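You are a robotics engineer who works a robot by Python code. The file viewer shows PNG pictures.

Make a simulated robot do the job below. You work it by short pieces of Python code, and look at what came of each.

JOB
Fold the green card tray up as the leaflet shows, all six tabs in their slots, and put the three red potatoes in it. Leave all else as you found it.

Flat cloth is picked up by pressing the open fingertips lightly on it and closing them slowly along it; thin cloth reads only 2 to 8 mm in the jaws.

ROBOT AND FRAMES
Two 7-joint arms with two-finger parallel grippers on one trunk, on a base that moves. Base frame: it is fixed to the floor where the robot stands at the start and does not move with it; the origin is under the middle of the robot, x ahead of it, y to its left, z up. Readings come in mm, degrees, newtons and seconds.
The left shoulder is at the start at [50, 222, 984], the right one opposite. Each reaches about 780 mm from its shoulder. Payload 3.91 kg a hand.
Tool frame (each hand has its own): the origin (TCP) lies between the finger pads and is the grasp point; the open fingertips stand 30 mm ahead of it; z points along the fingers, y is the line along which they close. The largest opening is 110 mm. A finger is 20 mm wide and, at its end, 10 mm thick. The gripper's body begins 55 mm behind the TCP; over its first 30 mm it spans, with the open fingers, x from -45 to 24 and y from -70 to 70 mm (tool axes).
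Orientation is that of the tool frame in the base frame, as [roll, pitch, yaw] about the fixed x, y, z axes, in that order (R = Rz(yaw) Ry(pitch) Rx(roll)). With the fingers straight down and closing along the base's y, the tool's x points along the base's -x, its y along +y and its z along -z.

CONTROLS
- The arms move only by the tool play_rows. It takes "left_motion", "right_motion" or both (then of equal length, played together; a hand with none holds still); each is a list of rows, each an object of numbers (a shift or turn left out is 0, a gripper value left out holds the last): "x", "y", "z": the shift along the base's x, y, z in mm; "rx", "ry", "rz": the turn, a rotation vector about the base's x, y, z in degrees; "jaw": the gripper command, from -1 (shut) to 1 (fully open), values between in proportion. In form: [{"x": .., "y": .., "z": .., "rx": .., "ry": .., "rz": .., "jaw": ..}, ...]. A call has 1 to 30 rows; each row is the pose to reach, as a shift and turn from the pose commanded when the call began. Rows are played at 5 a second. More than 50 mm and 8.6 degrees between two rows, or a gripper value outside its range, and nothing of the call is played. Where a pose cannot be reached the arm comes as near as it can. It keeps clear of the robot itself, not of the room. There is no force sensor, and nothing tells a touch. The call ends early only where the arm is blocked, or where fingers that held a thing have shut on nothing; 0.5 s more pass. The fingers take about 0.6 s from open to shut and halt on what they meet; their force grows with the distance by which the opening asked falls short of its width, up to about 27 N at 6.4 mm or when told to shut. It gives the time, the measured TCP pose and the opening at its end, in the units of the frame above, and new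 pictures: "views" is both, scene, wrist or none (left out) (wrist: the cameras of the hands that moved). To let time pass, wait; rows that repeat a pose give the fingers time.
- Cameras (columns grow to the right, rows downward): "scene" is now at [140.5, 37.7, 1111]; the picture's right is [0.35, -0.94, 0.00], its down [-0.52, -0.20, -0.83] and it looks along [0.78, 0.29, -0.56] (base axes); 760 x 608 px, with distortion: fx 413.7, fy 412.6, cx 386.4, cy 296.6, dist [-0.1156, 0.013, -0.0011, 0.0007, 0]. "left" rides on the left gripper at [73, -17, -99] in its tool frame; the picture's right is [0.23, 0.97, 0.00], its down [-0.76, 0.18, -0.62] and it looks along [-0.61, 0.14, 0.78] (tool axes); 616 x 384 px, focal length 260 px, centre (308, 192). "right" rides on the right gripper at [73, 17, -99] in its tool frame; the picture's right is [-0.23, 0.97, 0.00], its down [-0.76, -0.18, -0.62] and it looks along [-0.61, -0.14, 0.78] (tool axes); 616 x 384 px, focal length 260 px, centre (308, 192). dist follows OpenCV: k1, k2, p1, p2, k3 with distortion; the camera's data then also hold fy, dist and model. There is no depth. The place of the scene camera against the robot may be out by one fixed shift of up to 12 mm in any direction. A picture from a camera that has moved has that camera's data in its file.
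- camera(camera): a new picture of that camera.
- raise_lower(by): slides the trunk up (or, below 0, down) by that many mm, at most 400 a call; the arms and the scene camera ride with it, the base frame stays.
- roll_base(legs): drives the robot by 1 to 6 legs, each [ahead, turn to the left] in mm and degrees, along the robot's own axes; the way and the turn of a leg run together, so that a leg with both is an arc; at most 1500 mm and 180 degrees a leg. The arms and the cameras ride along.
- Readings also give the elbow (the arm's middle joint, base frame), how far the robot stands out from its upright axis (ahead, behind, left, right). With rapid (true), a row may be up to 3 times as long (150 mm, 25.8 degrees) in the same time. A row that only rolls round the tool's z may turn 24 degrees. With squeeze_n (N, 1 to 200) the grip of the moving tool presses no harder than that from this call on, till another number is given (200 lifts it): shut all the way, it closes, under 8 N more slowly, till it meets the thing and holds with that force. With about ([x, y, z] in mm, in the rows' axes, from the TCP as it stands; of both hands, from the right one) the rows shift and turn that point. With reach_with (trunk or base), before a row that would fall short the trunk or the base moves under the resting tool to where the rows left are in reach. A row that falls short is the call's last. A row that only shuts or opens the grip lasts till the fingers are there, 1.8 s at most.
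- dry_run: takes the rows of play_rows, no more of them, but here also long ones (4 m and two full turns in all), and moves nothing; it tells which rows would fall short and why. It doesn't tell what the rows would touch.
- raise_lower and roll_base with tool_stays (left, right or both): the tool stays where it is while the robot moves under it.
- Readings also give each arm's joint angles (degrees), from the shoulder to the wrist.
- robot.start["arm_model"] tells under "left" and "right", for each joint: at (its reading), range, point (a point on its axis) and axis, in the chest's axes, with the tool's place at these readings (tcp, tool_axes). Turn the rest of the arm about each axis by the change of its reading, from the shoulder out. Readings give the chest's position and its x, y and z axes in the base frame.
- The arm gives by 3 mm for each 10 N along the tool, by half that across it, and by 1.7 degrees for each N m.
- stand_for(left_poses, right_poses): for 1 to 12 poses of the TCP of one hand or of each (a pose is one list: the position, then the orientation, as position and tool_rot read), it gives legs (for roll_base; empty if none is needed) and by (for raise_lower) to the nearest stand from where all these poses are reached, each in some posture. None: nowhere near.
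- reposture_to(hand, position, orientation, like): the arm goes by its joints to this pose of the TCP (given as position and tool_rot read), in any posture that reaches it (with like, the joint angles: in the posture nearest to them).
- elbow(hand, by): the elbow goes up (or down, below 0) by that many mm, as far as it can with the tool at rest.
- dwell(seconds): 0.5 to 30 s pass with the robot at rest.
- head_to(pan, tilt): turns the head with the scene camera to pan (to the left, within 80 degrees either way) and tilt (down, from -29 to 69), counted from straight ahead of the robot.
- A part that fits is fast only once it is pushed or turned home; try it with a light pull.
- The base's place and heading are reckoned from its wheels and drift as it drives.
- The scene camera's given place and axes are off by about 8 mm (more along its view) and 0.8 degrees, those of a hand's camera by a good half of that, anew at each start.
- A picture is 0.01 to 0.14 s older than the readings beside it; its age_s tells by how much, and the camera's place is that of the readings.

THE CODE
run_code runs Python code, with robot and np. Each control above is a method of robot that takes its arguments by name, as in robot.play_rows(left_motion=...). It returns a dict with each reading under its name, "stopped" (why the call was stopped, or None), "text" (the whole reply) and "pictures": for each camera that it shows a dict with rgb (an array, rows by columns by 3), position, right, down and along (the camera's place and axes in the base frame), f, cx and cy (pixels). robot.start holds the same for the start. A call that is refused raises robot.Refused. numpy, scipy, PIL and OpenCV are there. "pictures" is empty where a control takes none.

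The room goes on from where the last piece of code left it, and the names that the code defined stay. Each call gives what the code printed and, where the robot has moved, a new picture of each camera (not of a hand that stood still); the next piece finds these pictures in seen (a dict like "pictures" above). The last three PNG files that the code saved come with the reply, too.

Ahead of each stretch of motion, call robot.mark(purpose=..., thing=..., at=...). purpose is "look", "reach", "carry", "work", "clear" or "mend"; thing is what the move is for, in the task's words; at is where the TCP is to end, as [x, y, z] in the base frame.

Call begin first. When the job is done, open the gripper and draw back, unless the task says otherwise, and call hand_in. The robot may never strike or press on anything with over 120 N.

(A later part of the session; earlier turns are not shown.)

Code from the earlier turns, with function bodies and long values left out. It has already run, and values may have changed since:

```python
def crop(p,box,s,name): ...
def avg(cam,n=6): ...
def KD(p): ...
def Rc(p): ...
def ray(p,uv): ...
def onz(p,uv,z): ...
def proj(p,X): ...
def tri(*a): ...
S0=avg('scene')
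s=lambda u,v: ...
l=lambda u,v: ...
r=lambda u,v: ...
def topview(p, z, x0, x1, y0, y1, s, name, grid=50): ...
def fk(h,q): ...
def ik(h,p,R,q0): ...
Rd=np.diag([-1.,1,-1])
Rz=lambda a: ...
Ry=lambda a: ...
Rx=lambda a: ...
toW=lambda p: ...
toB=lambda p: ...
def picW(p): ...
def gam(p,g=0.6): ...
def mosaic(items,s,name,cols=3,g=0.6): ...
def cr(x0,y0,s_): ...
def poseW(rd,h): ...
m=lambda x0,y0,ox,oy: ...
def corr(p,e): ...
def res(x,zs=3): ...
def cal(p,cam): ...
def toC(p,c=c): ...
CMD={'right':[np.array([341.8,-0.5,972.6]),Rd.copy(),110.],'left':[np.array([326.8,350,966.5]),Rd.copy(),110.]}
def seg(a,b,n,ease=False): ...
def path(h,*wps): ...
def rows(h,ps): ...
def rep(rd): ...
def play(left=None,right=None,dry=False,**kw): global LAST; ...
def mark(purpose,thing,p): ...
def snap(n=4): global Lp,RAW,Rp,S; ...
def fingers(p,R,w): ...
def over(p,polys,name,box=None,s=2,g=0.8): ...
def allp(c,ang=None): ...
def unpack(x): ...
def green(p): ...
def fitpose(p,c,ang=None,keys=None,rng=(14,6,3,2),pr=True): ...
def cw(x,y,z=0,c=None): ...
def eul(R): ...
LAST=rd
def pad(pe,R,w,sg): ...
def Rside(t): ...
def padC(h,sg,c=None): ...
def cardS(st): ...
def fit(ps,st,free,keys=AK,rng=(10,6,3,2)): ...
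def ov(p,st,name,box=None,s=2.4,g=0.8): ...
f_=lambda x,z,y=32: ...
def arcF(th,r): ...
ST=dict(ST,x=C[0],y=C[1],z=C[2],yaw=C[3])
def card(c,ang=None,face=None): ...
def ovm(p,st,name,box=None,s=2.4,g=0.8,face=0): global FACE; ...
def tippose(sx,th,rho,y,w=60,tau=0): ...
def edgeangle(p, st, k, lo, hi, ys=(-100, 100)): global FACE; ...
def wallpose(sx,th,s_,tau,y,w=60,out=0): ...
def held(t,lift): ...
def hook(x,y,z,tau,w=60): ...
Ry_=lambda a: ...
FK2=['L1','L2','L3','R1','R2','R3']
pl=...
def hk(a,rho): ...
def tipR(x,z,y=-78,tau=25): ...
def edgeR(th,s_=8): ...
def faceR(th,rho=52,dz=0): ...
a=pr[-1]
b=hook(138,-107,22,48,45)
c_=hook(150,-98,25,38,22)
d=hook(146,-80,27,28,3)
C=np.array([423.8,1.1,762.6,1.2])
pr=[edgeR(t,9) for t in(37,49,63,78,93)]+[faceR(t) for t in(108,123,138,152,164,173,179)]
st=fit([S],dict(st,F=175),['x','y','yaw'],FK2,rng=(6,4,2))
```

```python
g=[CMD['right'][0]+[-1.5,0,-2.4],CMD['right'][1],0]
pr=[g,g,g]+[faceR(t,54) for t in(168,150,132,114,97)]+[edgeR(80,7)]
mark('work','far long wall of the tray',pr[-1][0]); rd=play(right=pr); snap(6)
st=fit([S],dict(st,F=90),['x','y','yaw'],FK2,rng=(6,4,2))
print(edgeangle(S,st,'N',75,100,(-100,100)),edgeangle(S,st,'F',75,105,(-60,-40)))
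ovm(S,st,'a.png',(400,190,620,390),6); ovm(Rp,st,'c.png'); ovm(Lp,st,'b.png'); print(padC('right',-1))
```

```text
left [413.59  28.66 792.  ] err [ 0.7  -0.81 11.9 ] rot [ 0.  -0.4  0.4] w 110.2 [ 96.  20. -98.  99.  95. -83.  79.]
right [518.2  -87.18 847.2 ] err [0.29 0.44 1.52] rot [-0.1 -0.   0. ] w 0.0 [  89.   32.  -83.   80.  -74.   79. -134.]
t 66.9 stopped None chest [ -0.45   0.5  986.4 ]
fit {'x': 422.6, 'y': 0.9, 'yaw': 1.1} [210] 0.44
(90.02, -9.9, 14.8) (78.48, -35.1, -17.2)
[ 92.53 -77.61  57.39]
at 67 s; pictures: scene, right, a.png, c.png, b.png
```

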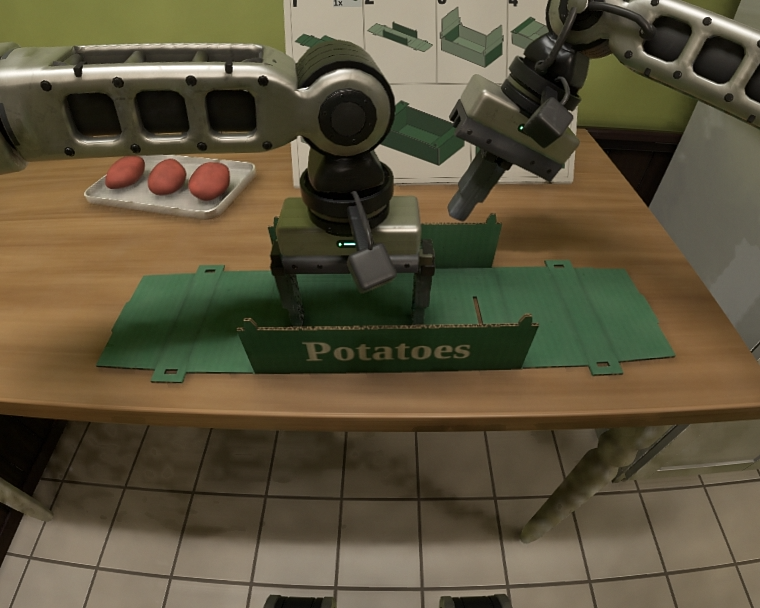

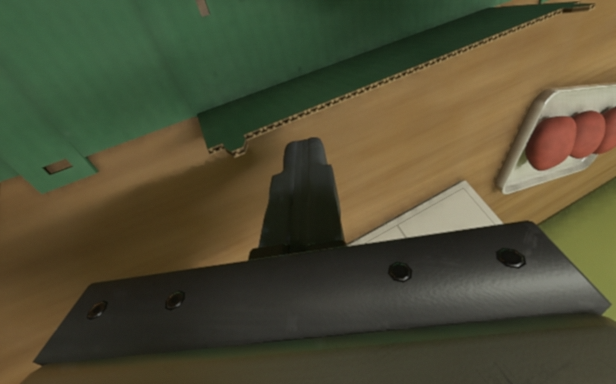

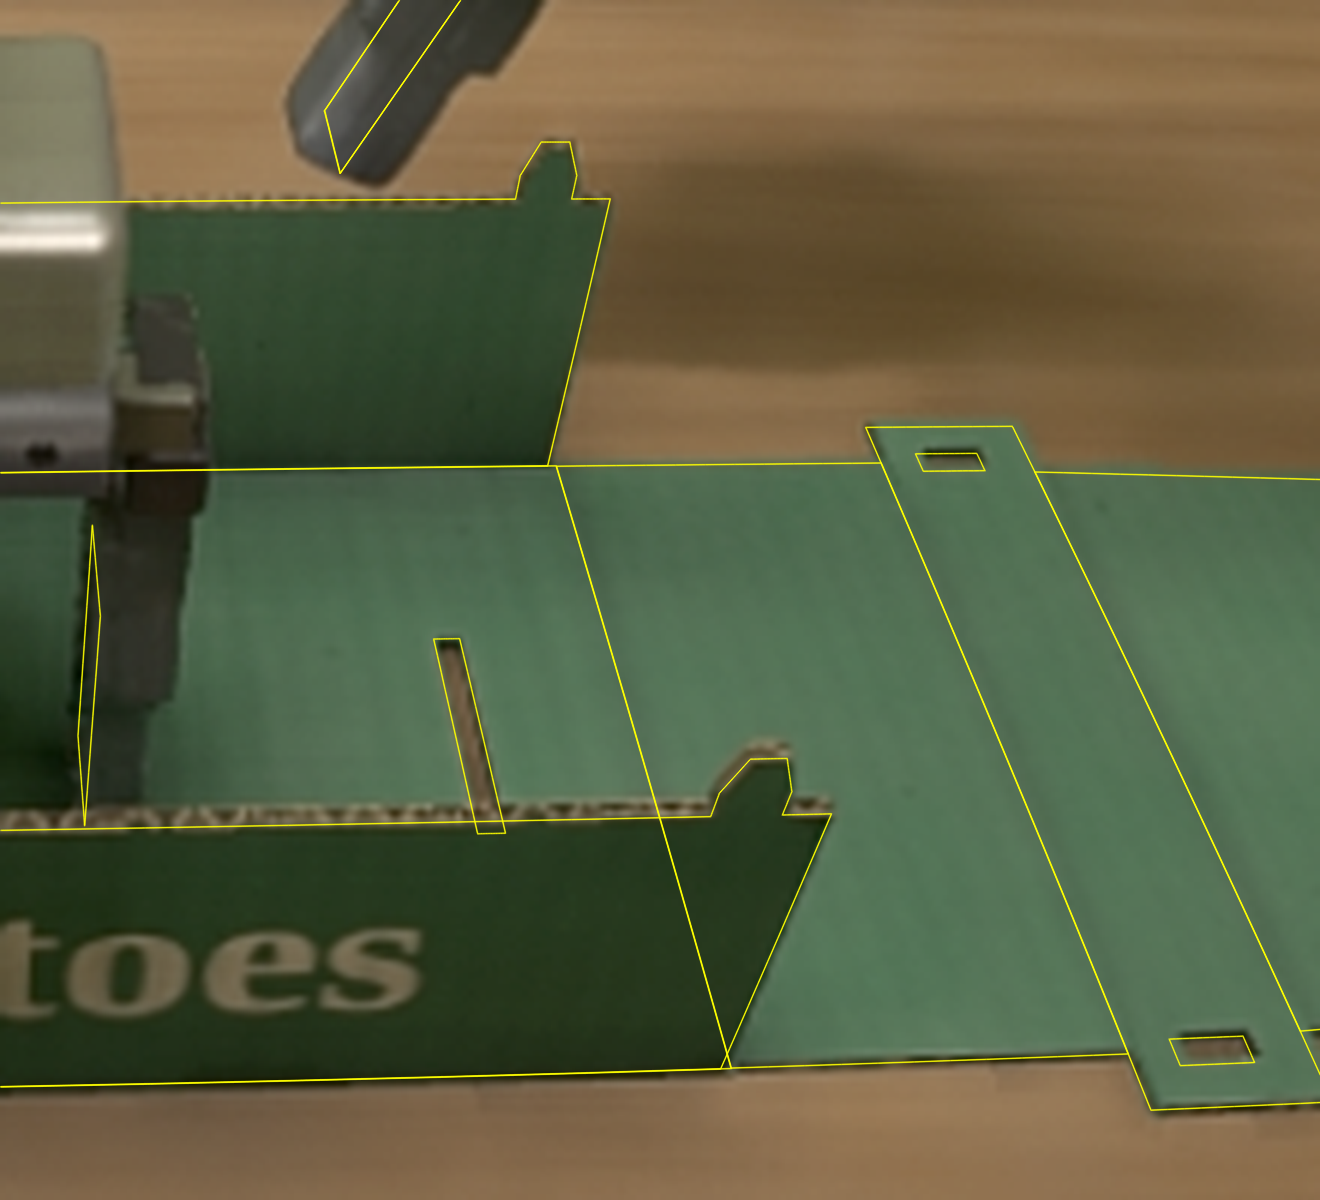

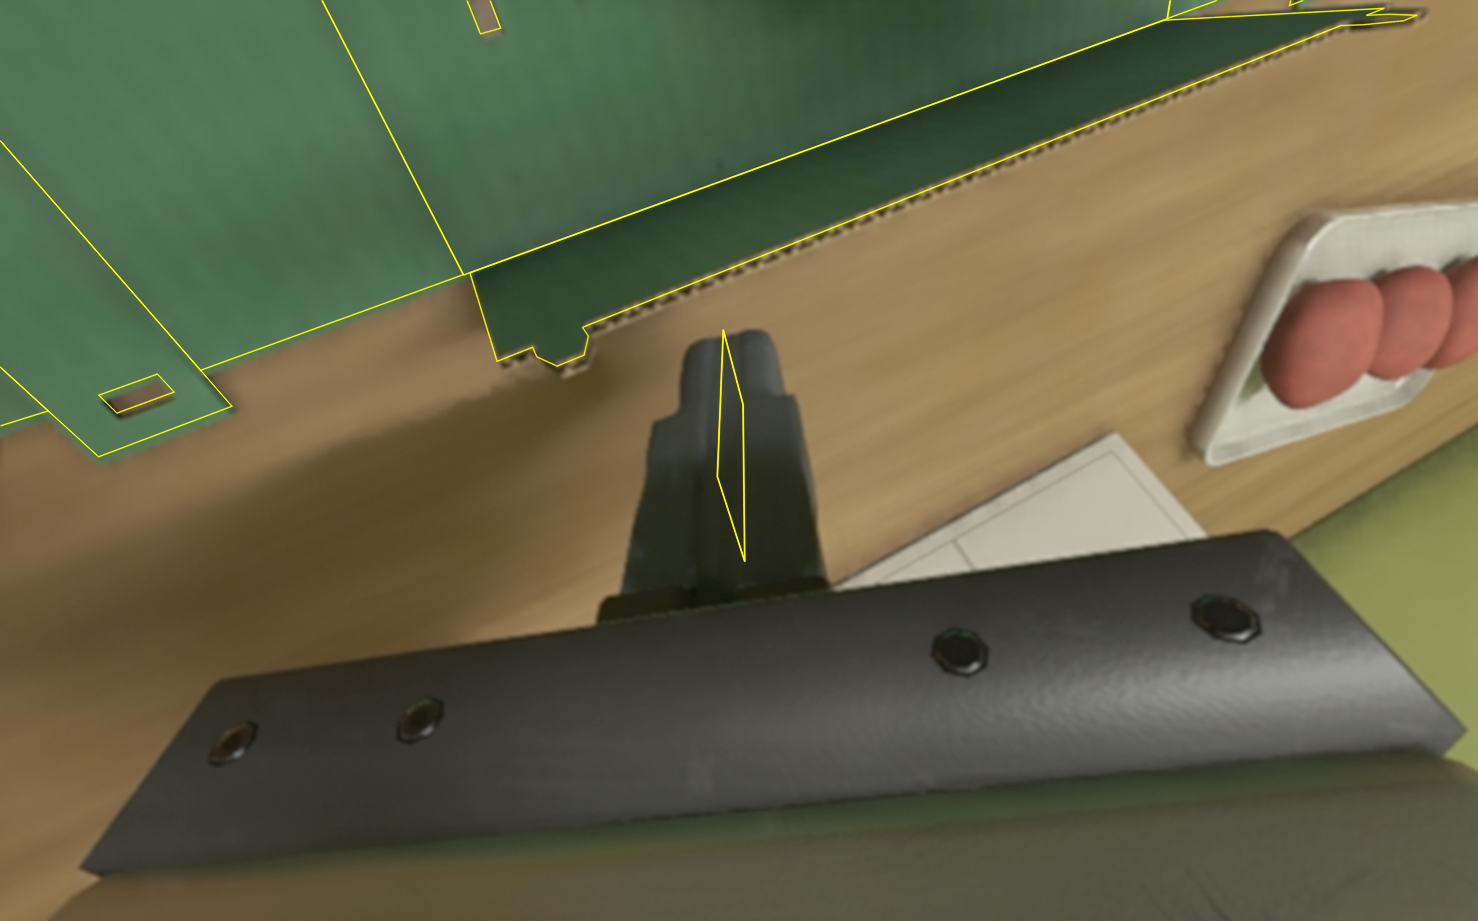

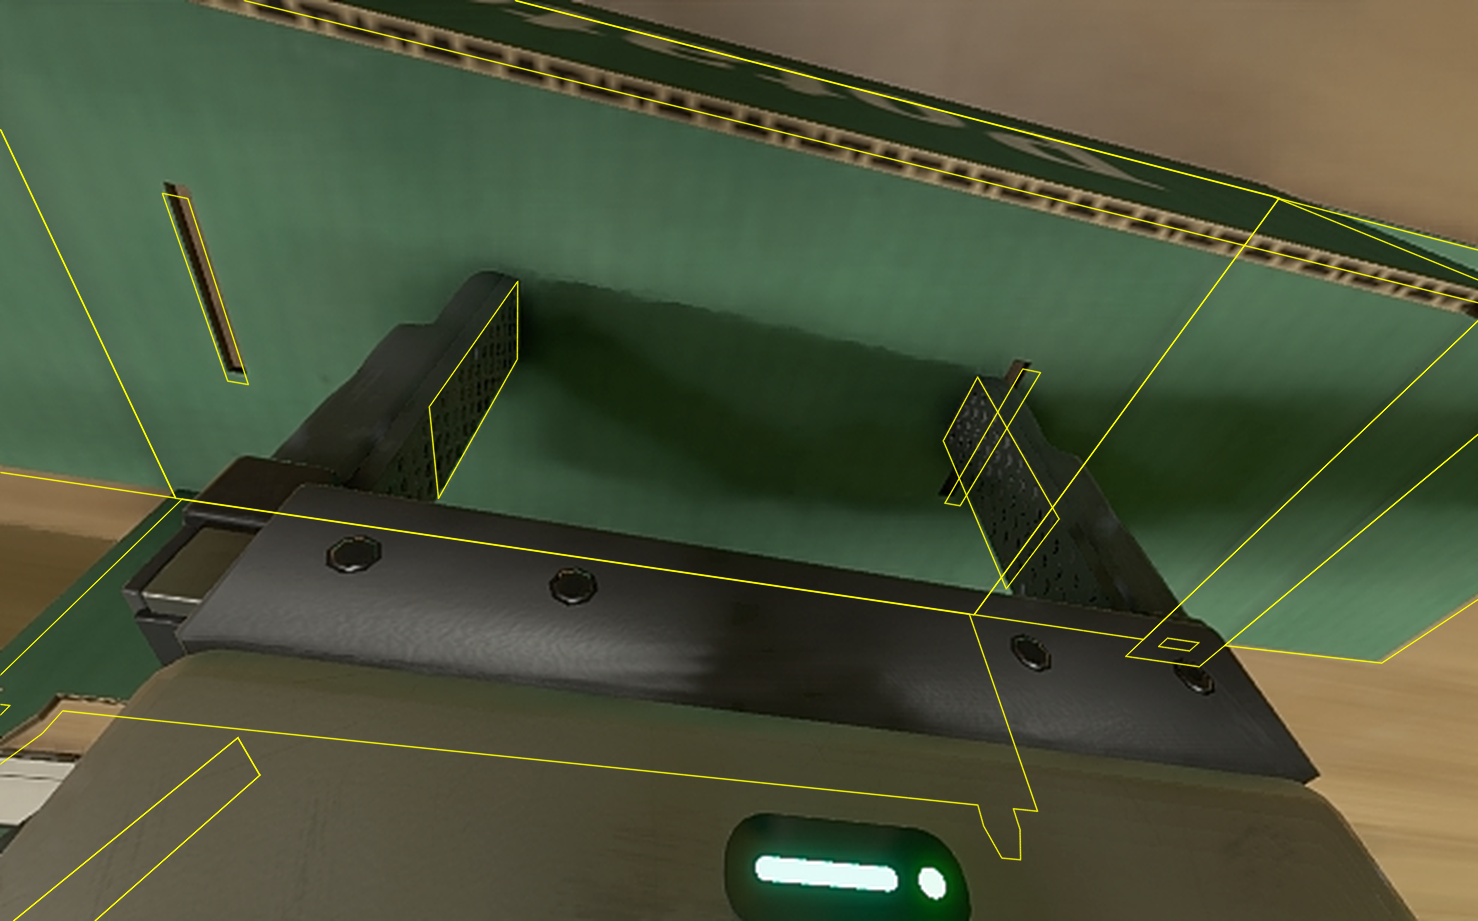

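```python
C=np.array([423.0,1.0,762.6,1.1]); ST=dict(ST,x=C[0],y=C[1],z=C[2],yaw=C[3],N=90,F=90)
def endp(sy,y,z,w=80,tau=2.4,x=-38):
    # outer pad's lower edge at |y|,z ; tau = lean outward
    return pad(cw(x,sy*y,z),Rz(C[3])@Rx(-sy*tau)@Rd,w,sy)
pl=path('left',([cw(-9,30,35),Ry_(0),110],2),([cw(-7,45,42),Ry_(0),110],1),([cw(0,105,42),Ry_(0),110],3),([cw(0,112,34),Ry_(0),110],1),([cw(0,112,19.5),Ry_(0),110],3))
pr=path('right',(endp(-1,105,56,0,23,96),1),(endp(-1,180,48,20,16,88),2),(endp(-1,270,28,66,6,10),3),(endp(-1,290,10,80,2.4,-38),3),(endp(-1,288.5,-3.6),3))
mark('reach','right end of the tray',pr[-1][0]); rd=play(left=pl,right=pr); snap(3)
st=fit([S],ST,['x','y','yaw'],FK2,rng=(6,4,2)); s2=fit([Rp],st,['x','y'],['R2','R3'],rng=(8,4,2))
print(padC('right',-1)); ov(Rp,st,'c.png'); ov(Lp,st,'b.png')
```

```text
left [420.32 113.01 794.2 ] err [-0.53  0.03 12.1 ] rot [-0.09 -0.5  -0.  ] w 110.0 [ 97.  34. -99. 105.  94. -84.  71.]
right [ 389.52 -249.73  792.  ] err [-0.28 -0.25  1.35] rot [ 0.  -0.2 -0. ] w 79.8 [  92.   63.  -93.  117.  -88.   87. -127.]
t 69.5 stopped None chest [ -2.01   0.36 984.3 ]
fit {'x': 422.1, 'y': 0.9, 'yaw': 1.1} [163] 0.22
fit {'x': 423.1, 'y': -1.9} [43] 0.14
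[ -38.17 -288.65   -2.24]
at 70 s; pictures: scene, right, left, c.png, b.png
```

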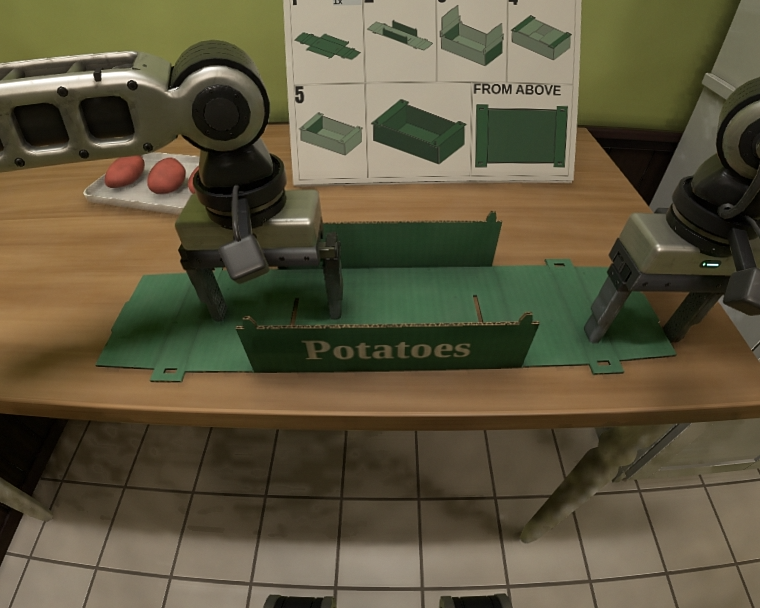

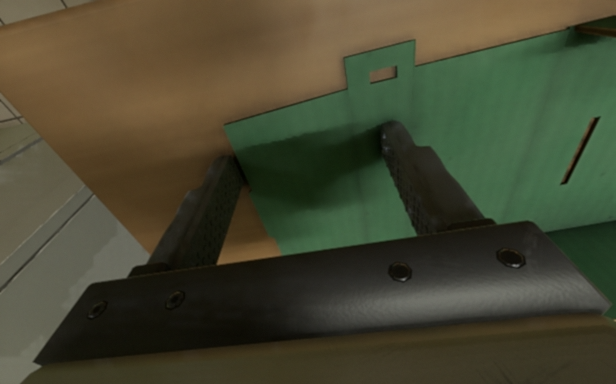

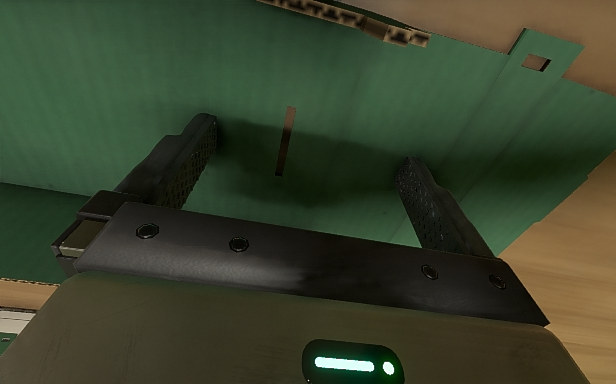

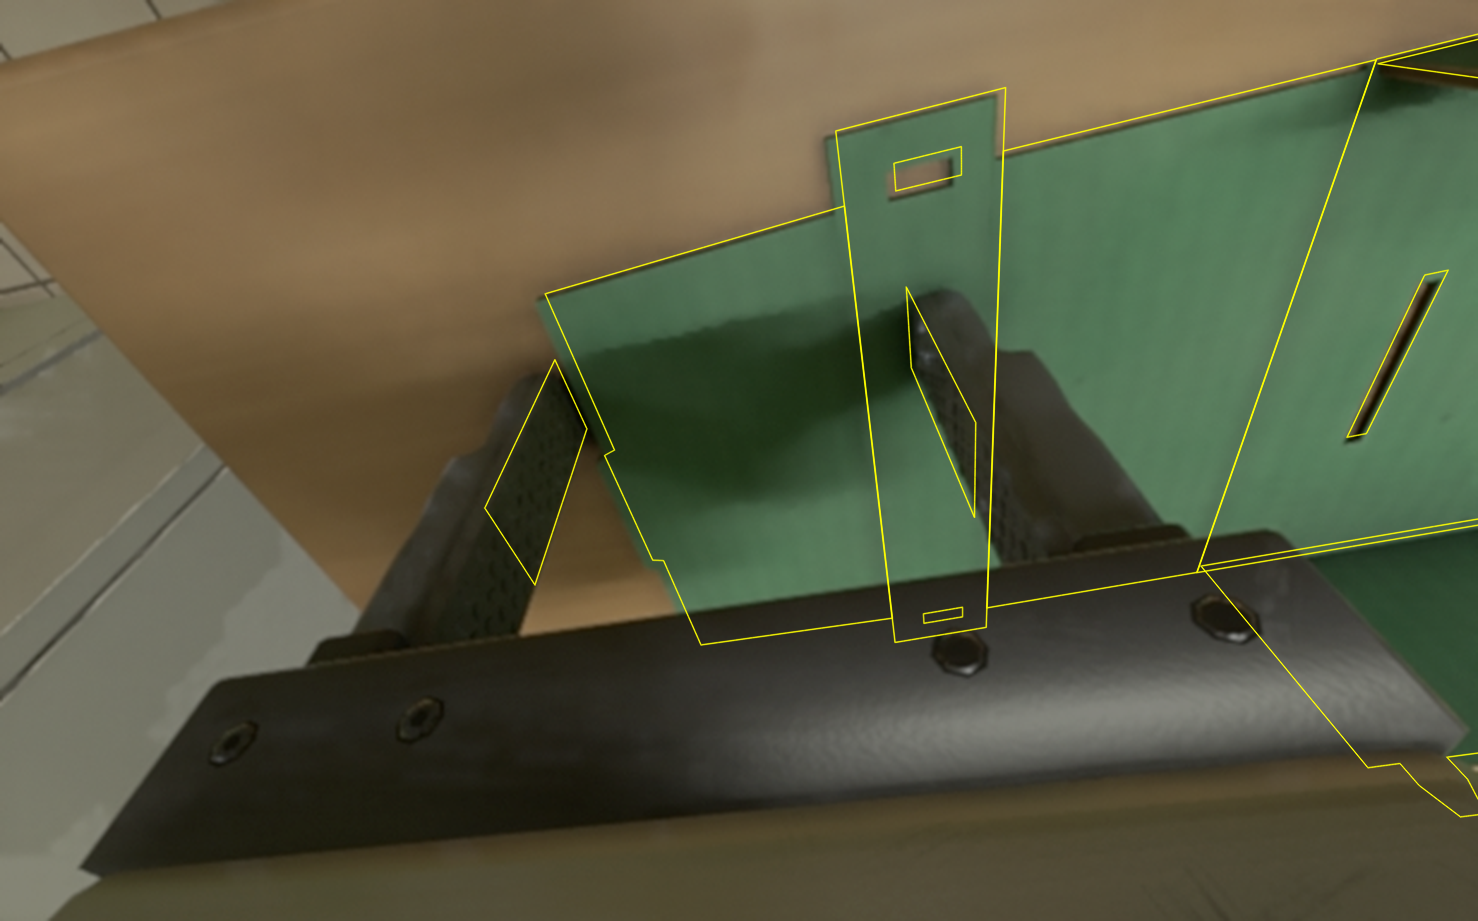

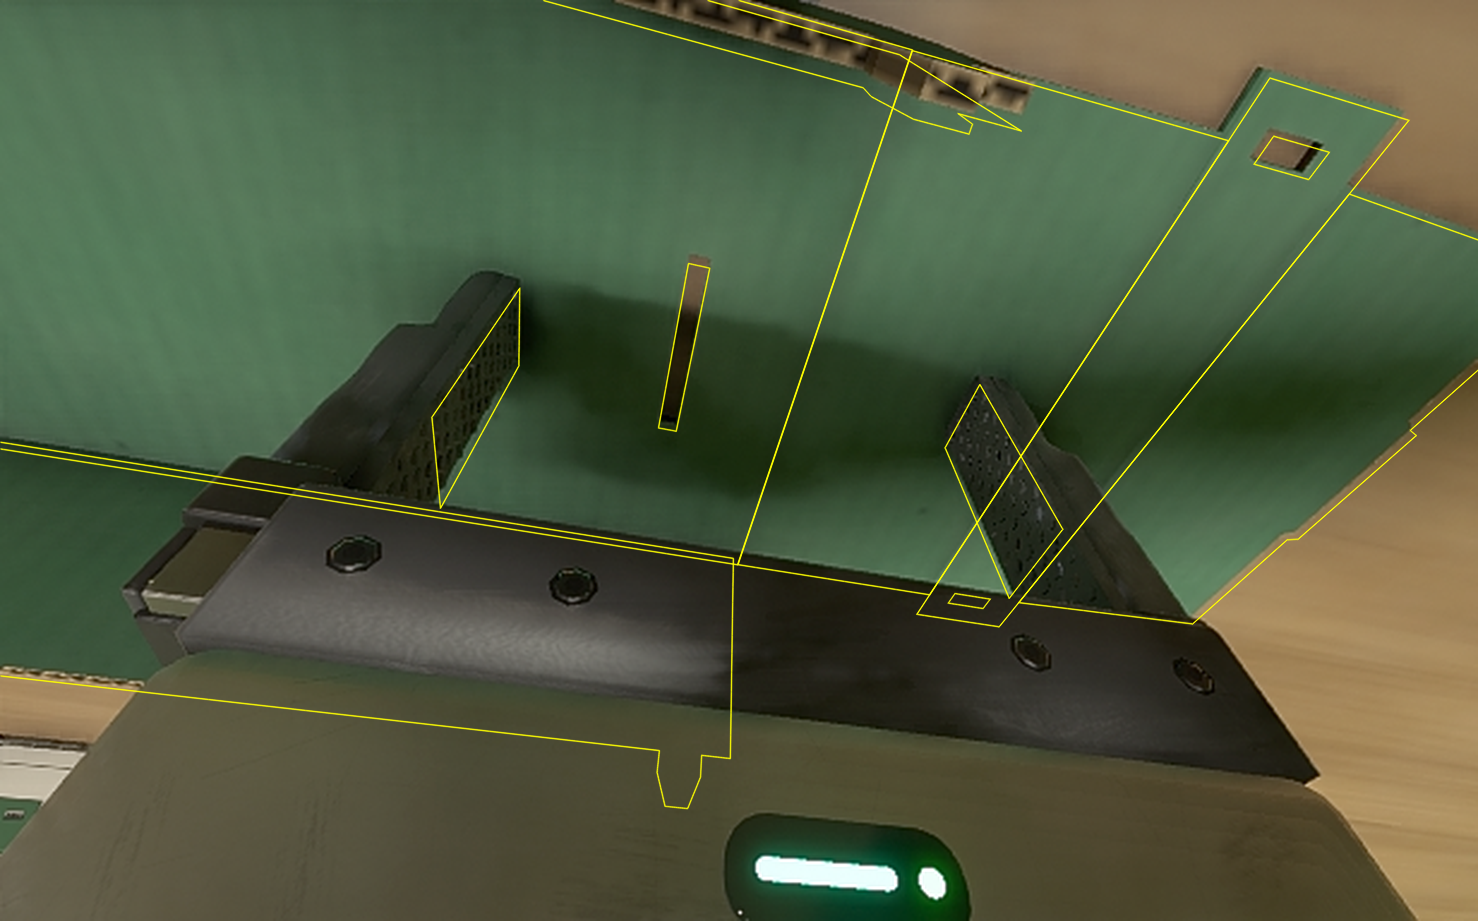

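```python
def arcE(sy,th,r,y0,s_=1.5,**k): t=np.radians(th); return endp(sy,y0+r*np.cos(t),r*np.sin(t)-s_,**k)
pr=[endp(-1,285,-3.4),endp(-1,282,-3.0)]+[arcE(-1,t,157,124.7) for t in(1,3.5,7,11.5,16.5,22,27.5,32)]
mark('work','right end wall of the tray',pr[-1][0]); rd=play(right=pr,squeeze_n=4.5); snap(3)
st=dict(st,R1=28,R2=4,R3=3); print(padC('right',-1)); ov(Rp,st,'c.png'); ov(S,st,'a.png',(400,120,760,420),4)
```

```text
left [420.32 113.01 794.2 ] err [-0.53  0.03 12.1 ] rot [-0.09 -0.5  -0.  ] w 110.0 [ 97.  34. -99. 105.  94. -84.  71.]
right [ 389.51 -218.53  876.4 ] err [0.29 0.29 0.45] rot [ 0.2 -0.1 -0.1] w 79.9 [ 101.   57.  -88.  115.  -78.   96. -122.]
t 71.9 stopped None chest [ -0.63   0.03 984.6 ]
[ -37.71 -257.4    82.02]
at 72 s; pictures: scene, right, c.png, a.png
```

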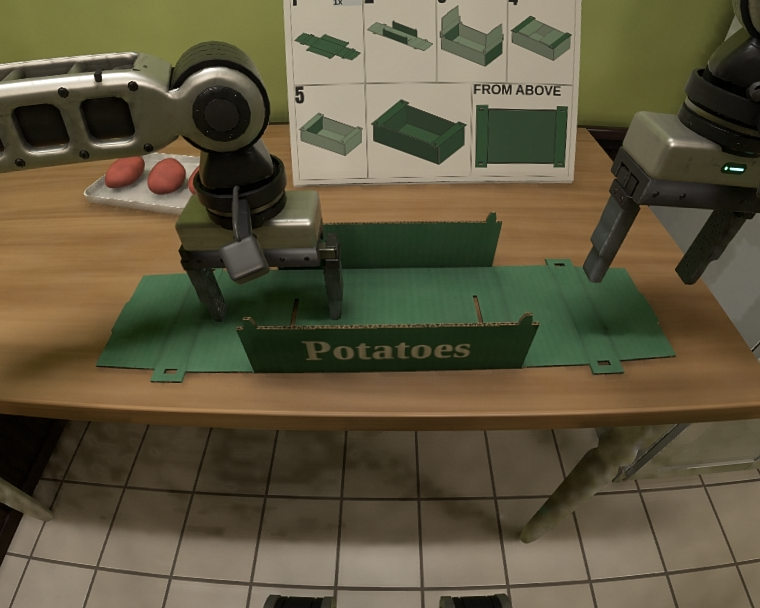

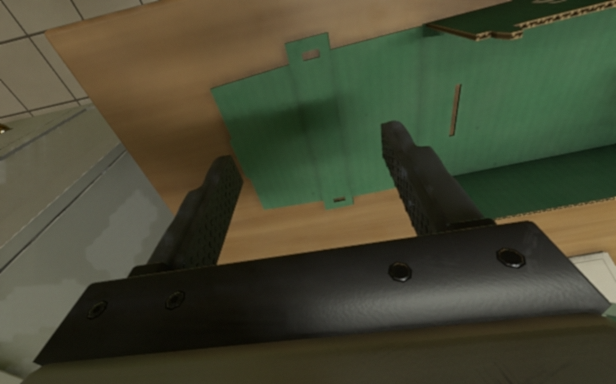

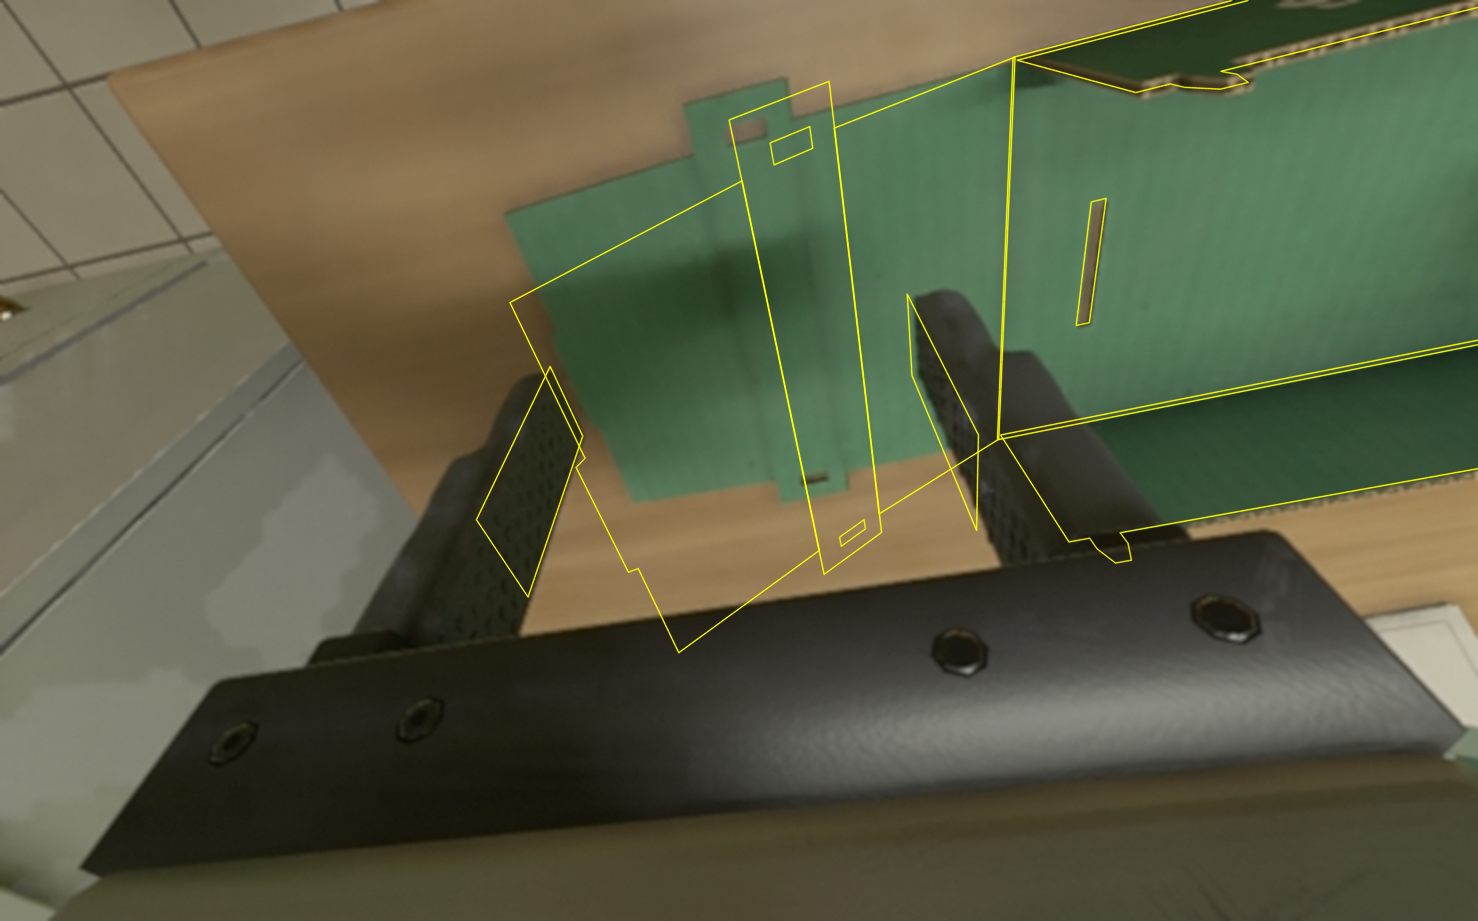

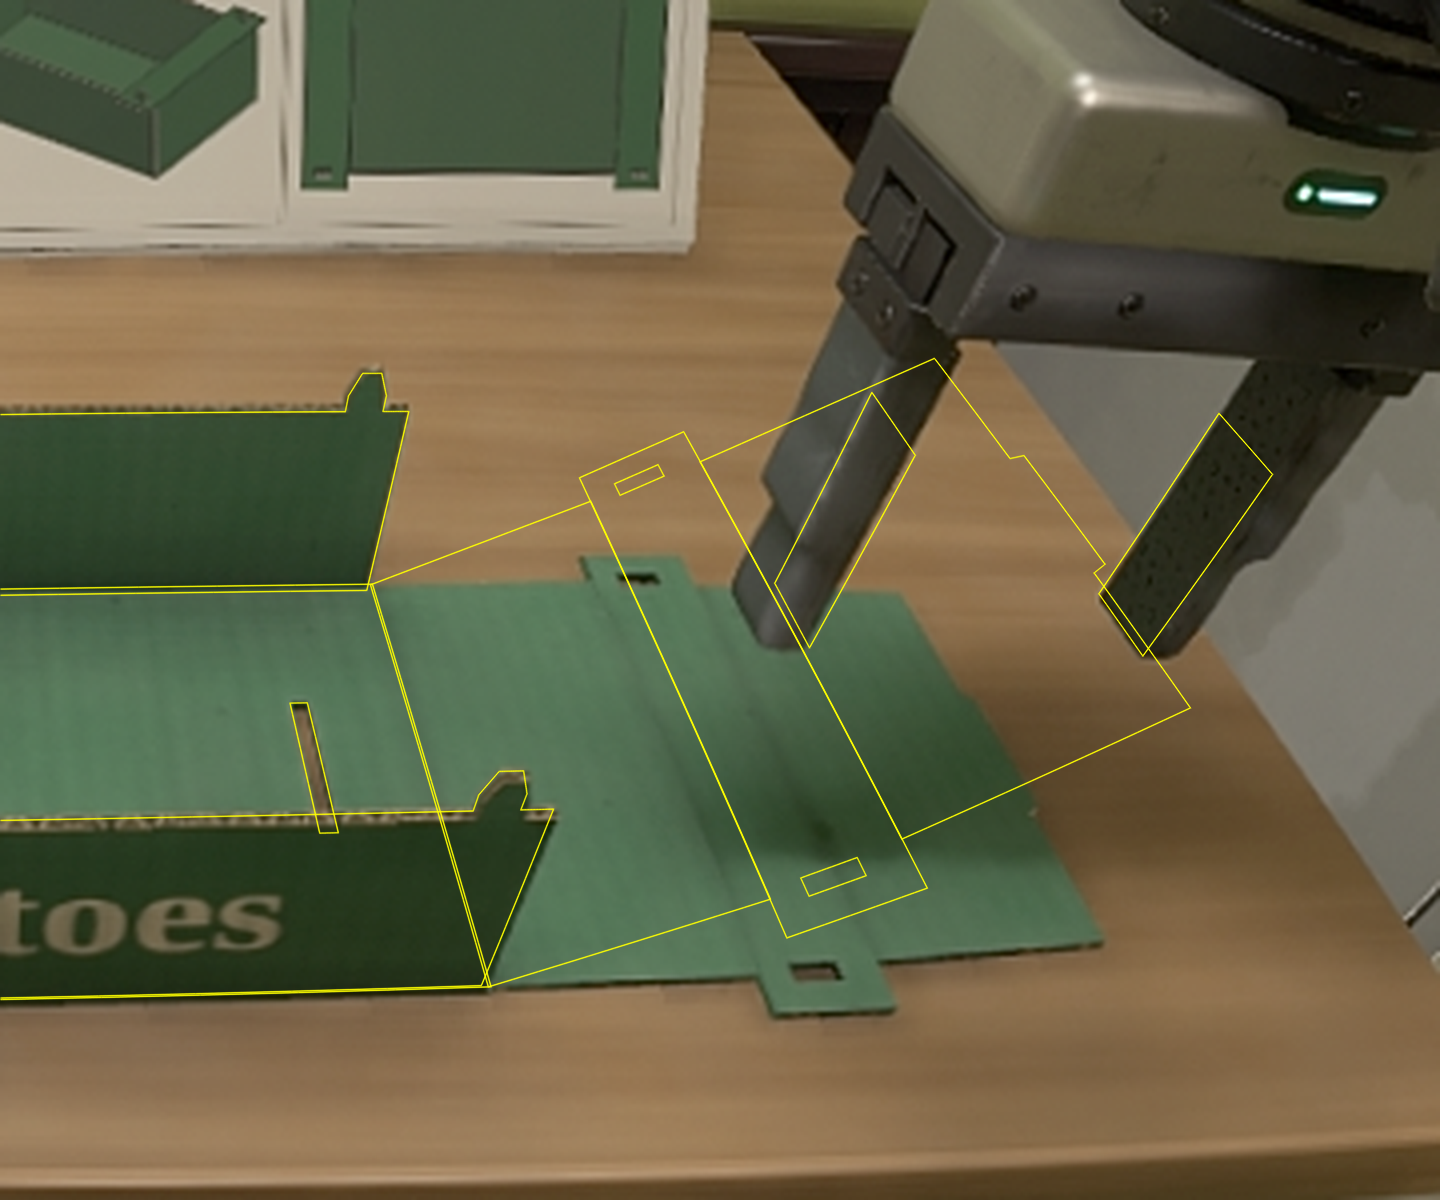

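```python
pr=path('right',(endp(-1,279,42),2),(endp(-1,289,7),2),(endp(-1,288,-3.4),2))+[endp(-1,284.5,-3.6),endp(-1,281,-3.3),endp(-1,280.2,0),endp(-1,279.8,5),endp(-1,279.2,11)]
mark('mend','right end wall of the tray',pr[-1][0]); rd=play(right=pr,squeeze_n=200); snap(3)
st=fit([S,Rp],dict(st,R1=3,R2=2,R3=1),['R1','R2','R3'],['R1','R2','R3'],rng=(6,4,2)); print(padC('right',-1)); ov(Rp,st,'c.png'); ov(S,st,'a.png',(500,220,760,420),5)
```

```text
left [420.41 112.97 794.2 ] err [-0.44 -0.01 12.1 ] rot [-0.09 -0.5  -0.  ] w 110.0 [ 97.  35. -99. 106.  94. -83.  71.]
right [ 389.76 -244.23  804.3 ] err [ 0.14 -4.06 -0.95] rot [-0.7  -0.11 -0.3 ] w 81.8 [  92.   62.  -91.  117.  -88.   89. -126.]
t 74.5 stopped None chest [ -1.74  -0.6  984.1 ]
fit {'R1': 1.4, 'R2': 3.8, 'R3': 3.3} [80, 43] 0.27
[ -38.09 -284.54   10.5 ]
at 74 s; pictures: scene, right, c.png, a.png
```

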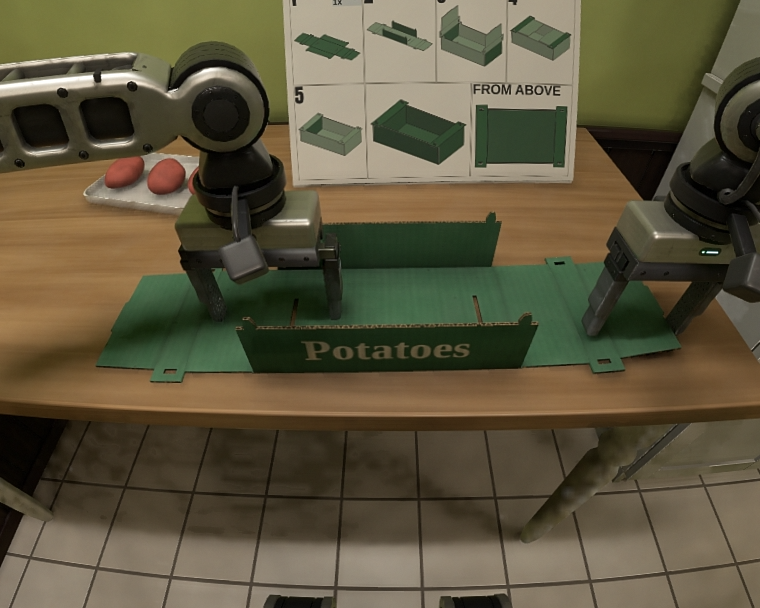

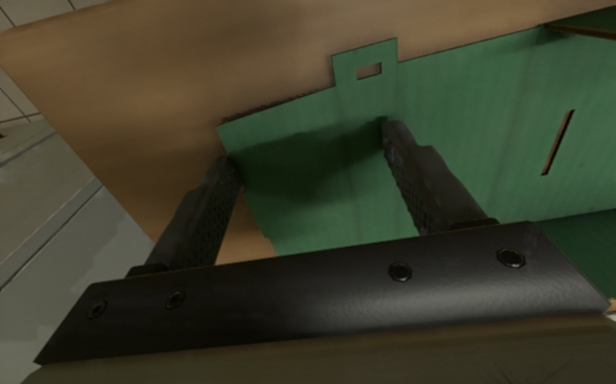

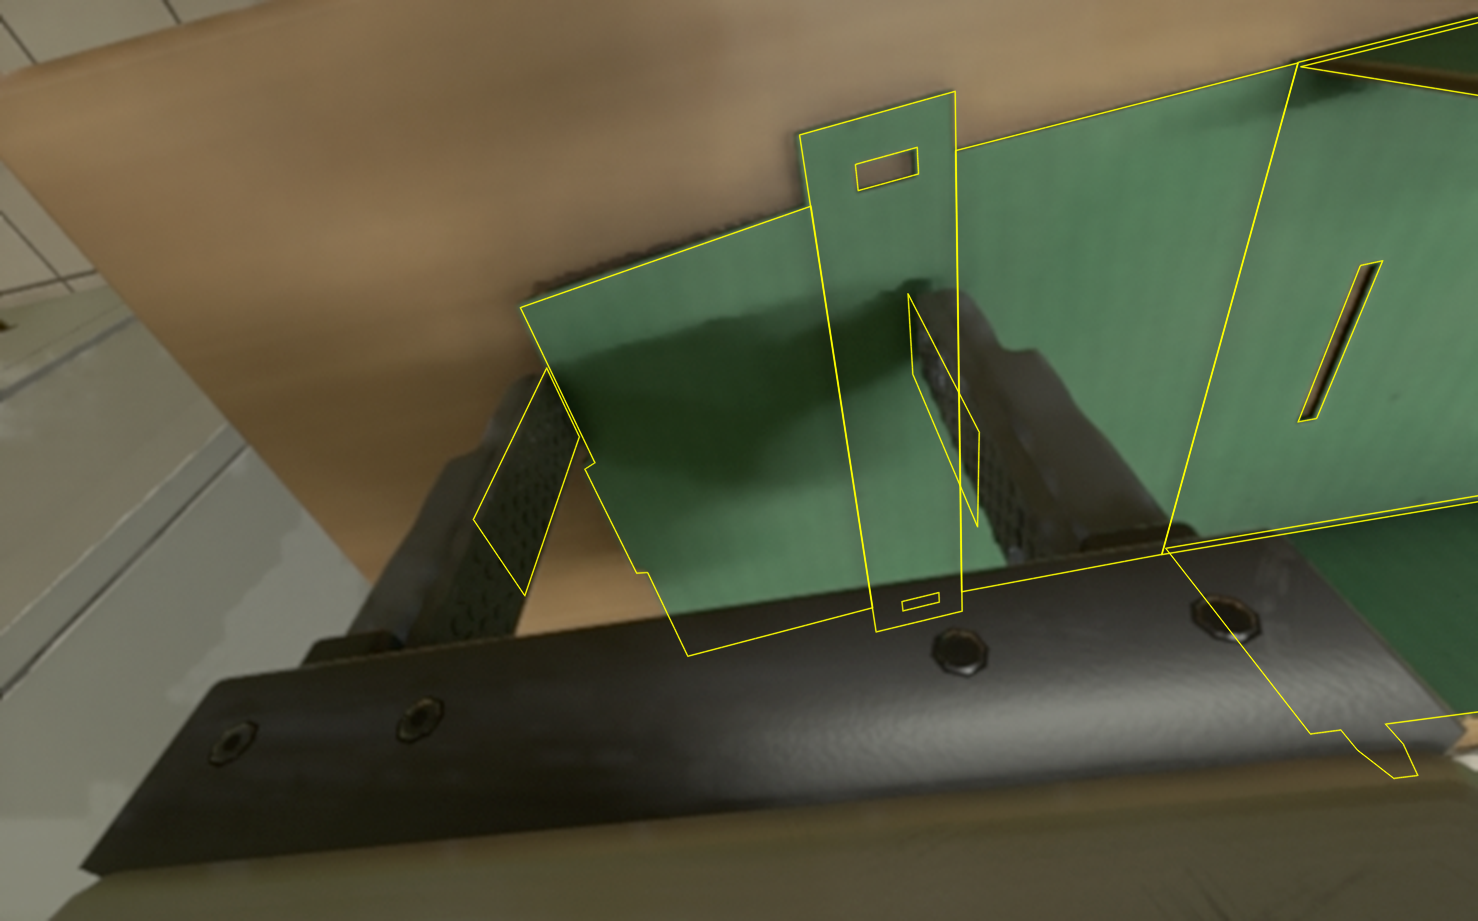

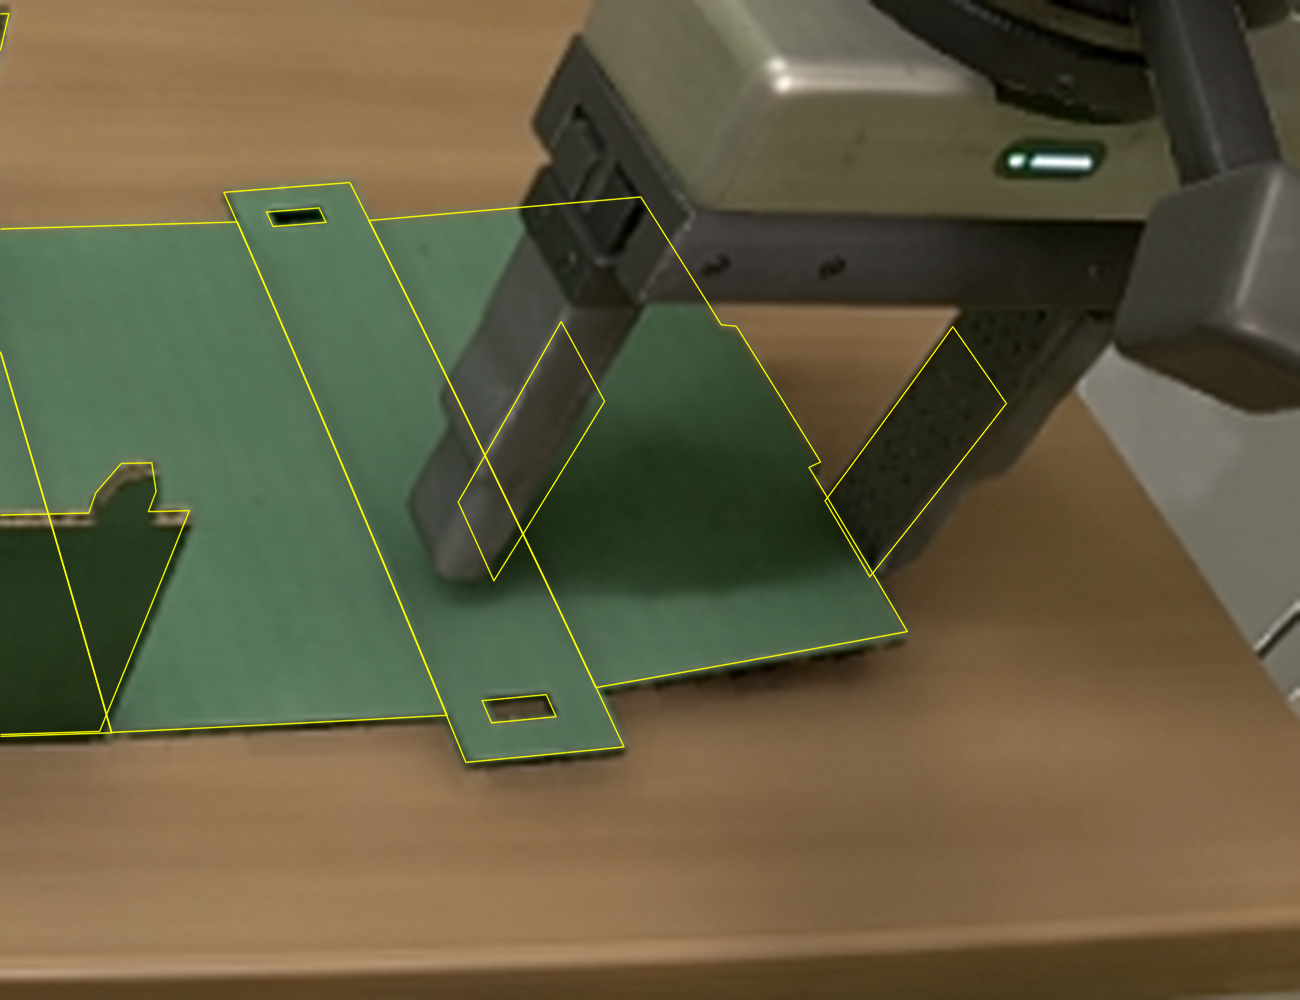

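```python
pr=[arcE(-1,t,r_,124.7) for t,r_ in((8,155),(13,154.8),(19,154.6),(25,154.3),(31,154),(35,154))]
mark('work','right end wall of the tray',pr[-1][0]); rd=play(right=pr); snap(3)
print(padC('right',-1)); crop(gam(S),(480,150,760,420),4,'a.png')
```

```text
left [420.41 112.97 794.2 ] err [-0.44 -0.01 12.1 ] rot [-0.09 -0.5  -0.  ] w 110.0 [ 97.  34. -99. 105.  94. -83.  71.]
right [ 386.92 -213.1   881.1 ] err [-2.16 -1.27  0.02] rot [ 0.2 -0.2  0. ] w 80.1 [ 101.   56.  -86.  115.  -78.   97. -121.]
t 76.1 stopped None chest [ -0.11   0.26 985.5 ]
[ -40.07 -252.02   86.71]
at 76 s; pictures: scene, right, a.png
```

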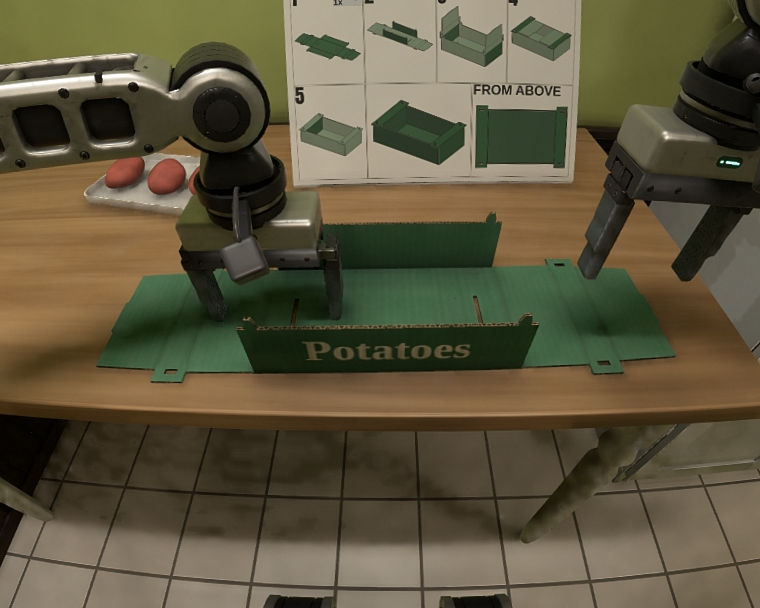

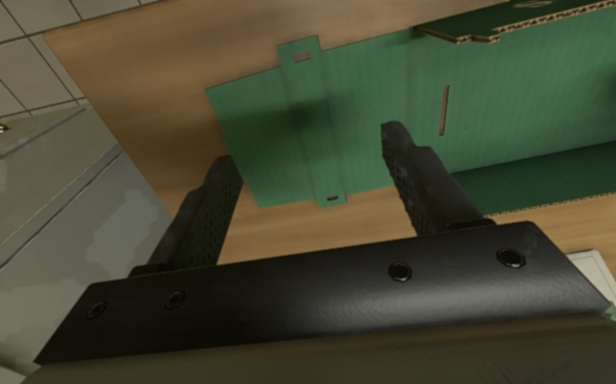

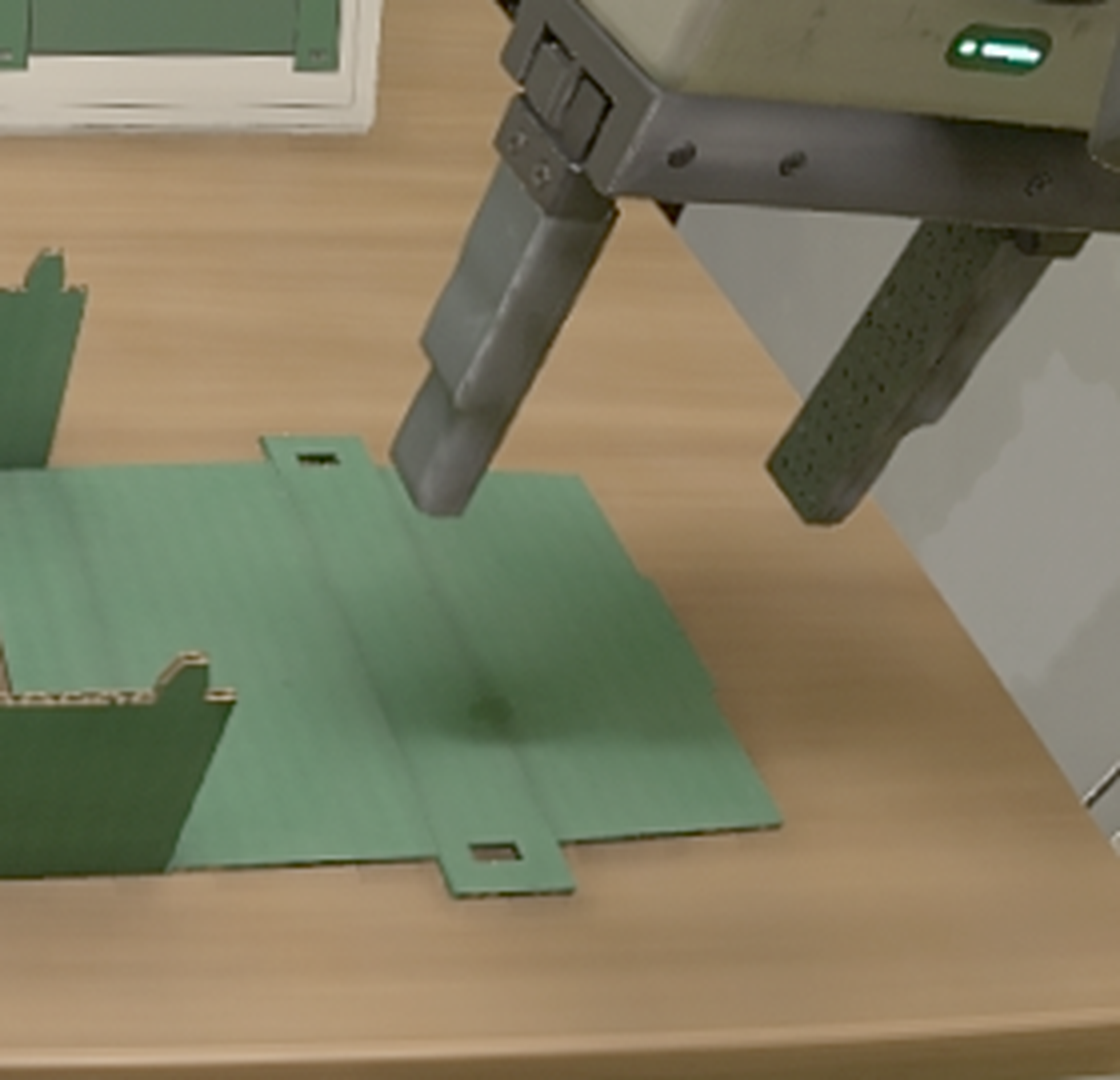

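```python
S0c=cal(S0,'scene')
for uv in((598,505),(572,455),(759,487)): print(onz(S0c,uv,0))
C=np.array([422.6,0.6,762.6,1.1])
pl=path('left',([cw(0,112,40),Ry_(0),110],2),([cw(-8,102,80),Ry_(-24),70],3),([cw(-25,92,108),Ry_(-49),44],3),([cw(-66,83,106),Ry_(-82),32],4),([cw(-69.7,82,92),Ry_(-90),26],1),([cw(-69.7,82,40),Ry_(-90),16],3),([cw(-69.7,82,29),Ry_(-90),12],2))
pr=path('right',(endp(-1,298,40,60,42,0),8),(endp(-1,302,11,60,50,0),4))
play(left=pl,right=pr,dry=True)
q,e=ik('right',pr[-1][0]-[0,0,985],pr[-1][1],np.array(LAST['right_joint angles'])); print(q,e,fk('right',q)[2][3],fk('right',q)[2][5])
```

```text
[ 511.83 -622.29    0.  ]
[ 686.8  -608.43    0.  ]
[  507.29 -1170.51     0.  ]
every row is in reach
[  57.79   72.08  -57.9    88.69  -50.29   80.9  -171.  ] 0.052315621471010626 [ 146.72 -500.18  -48.39] [ 431.13 -450.49  -46.92]
at 76 s; pictures: scene
```

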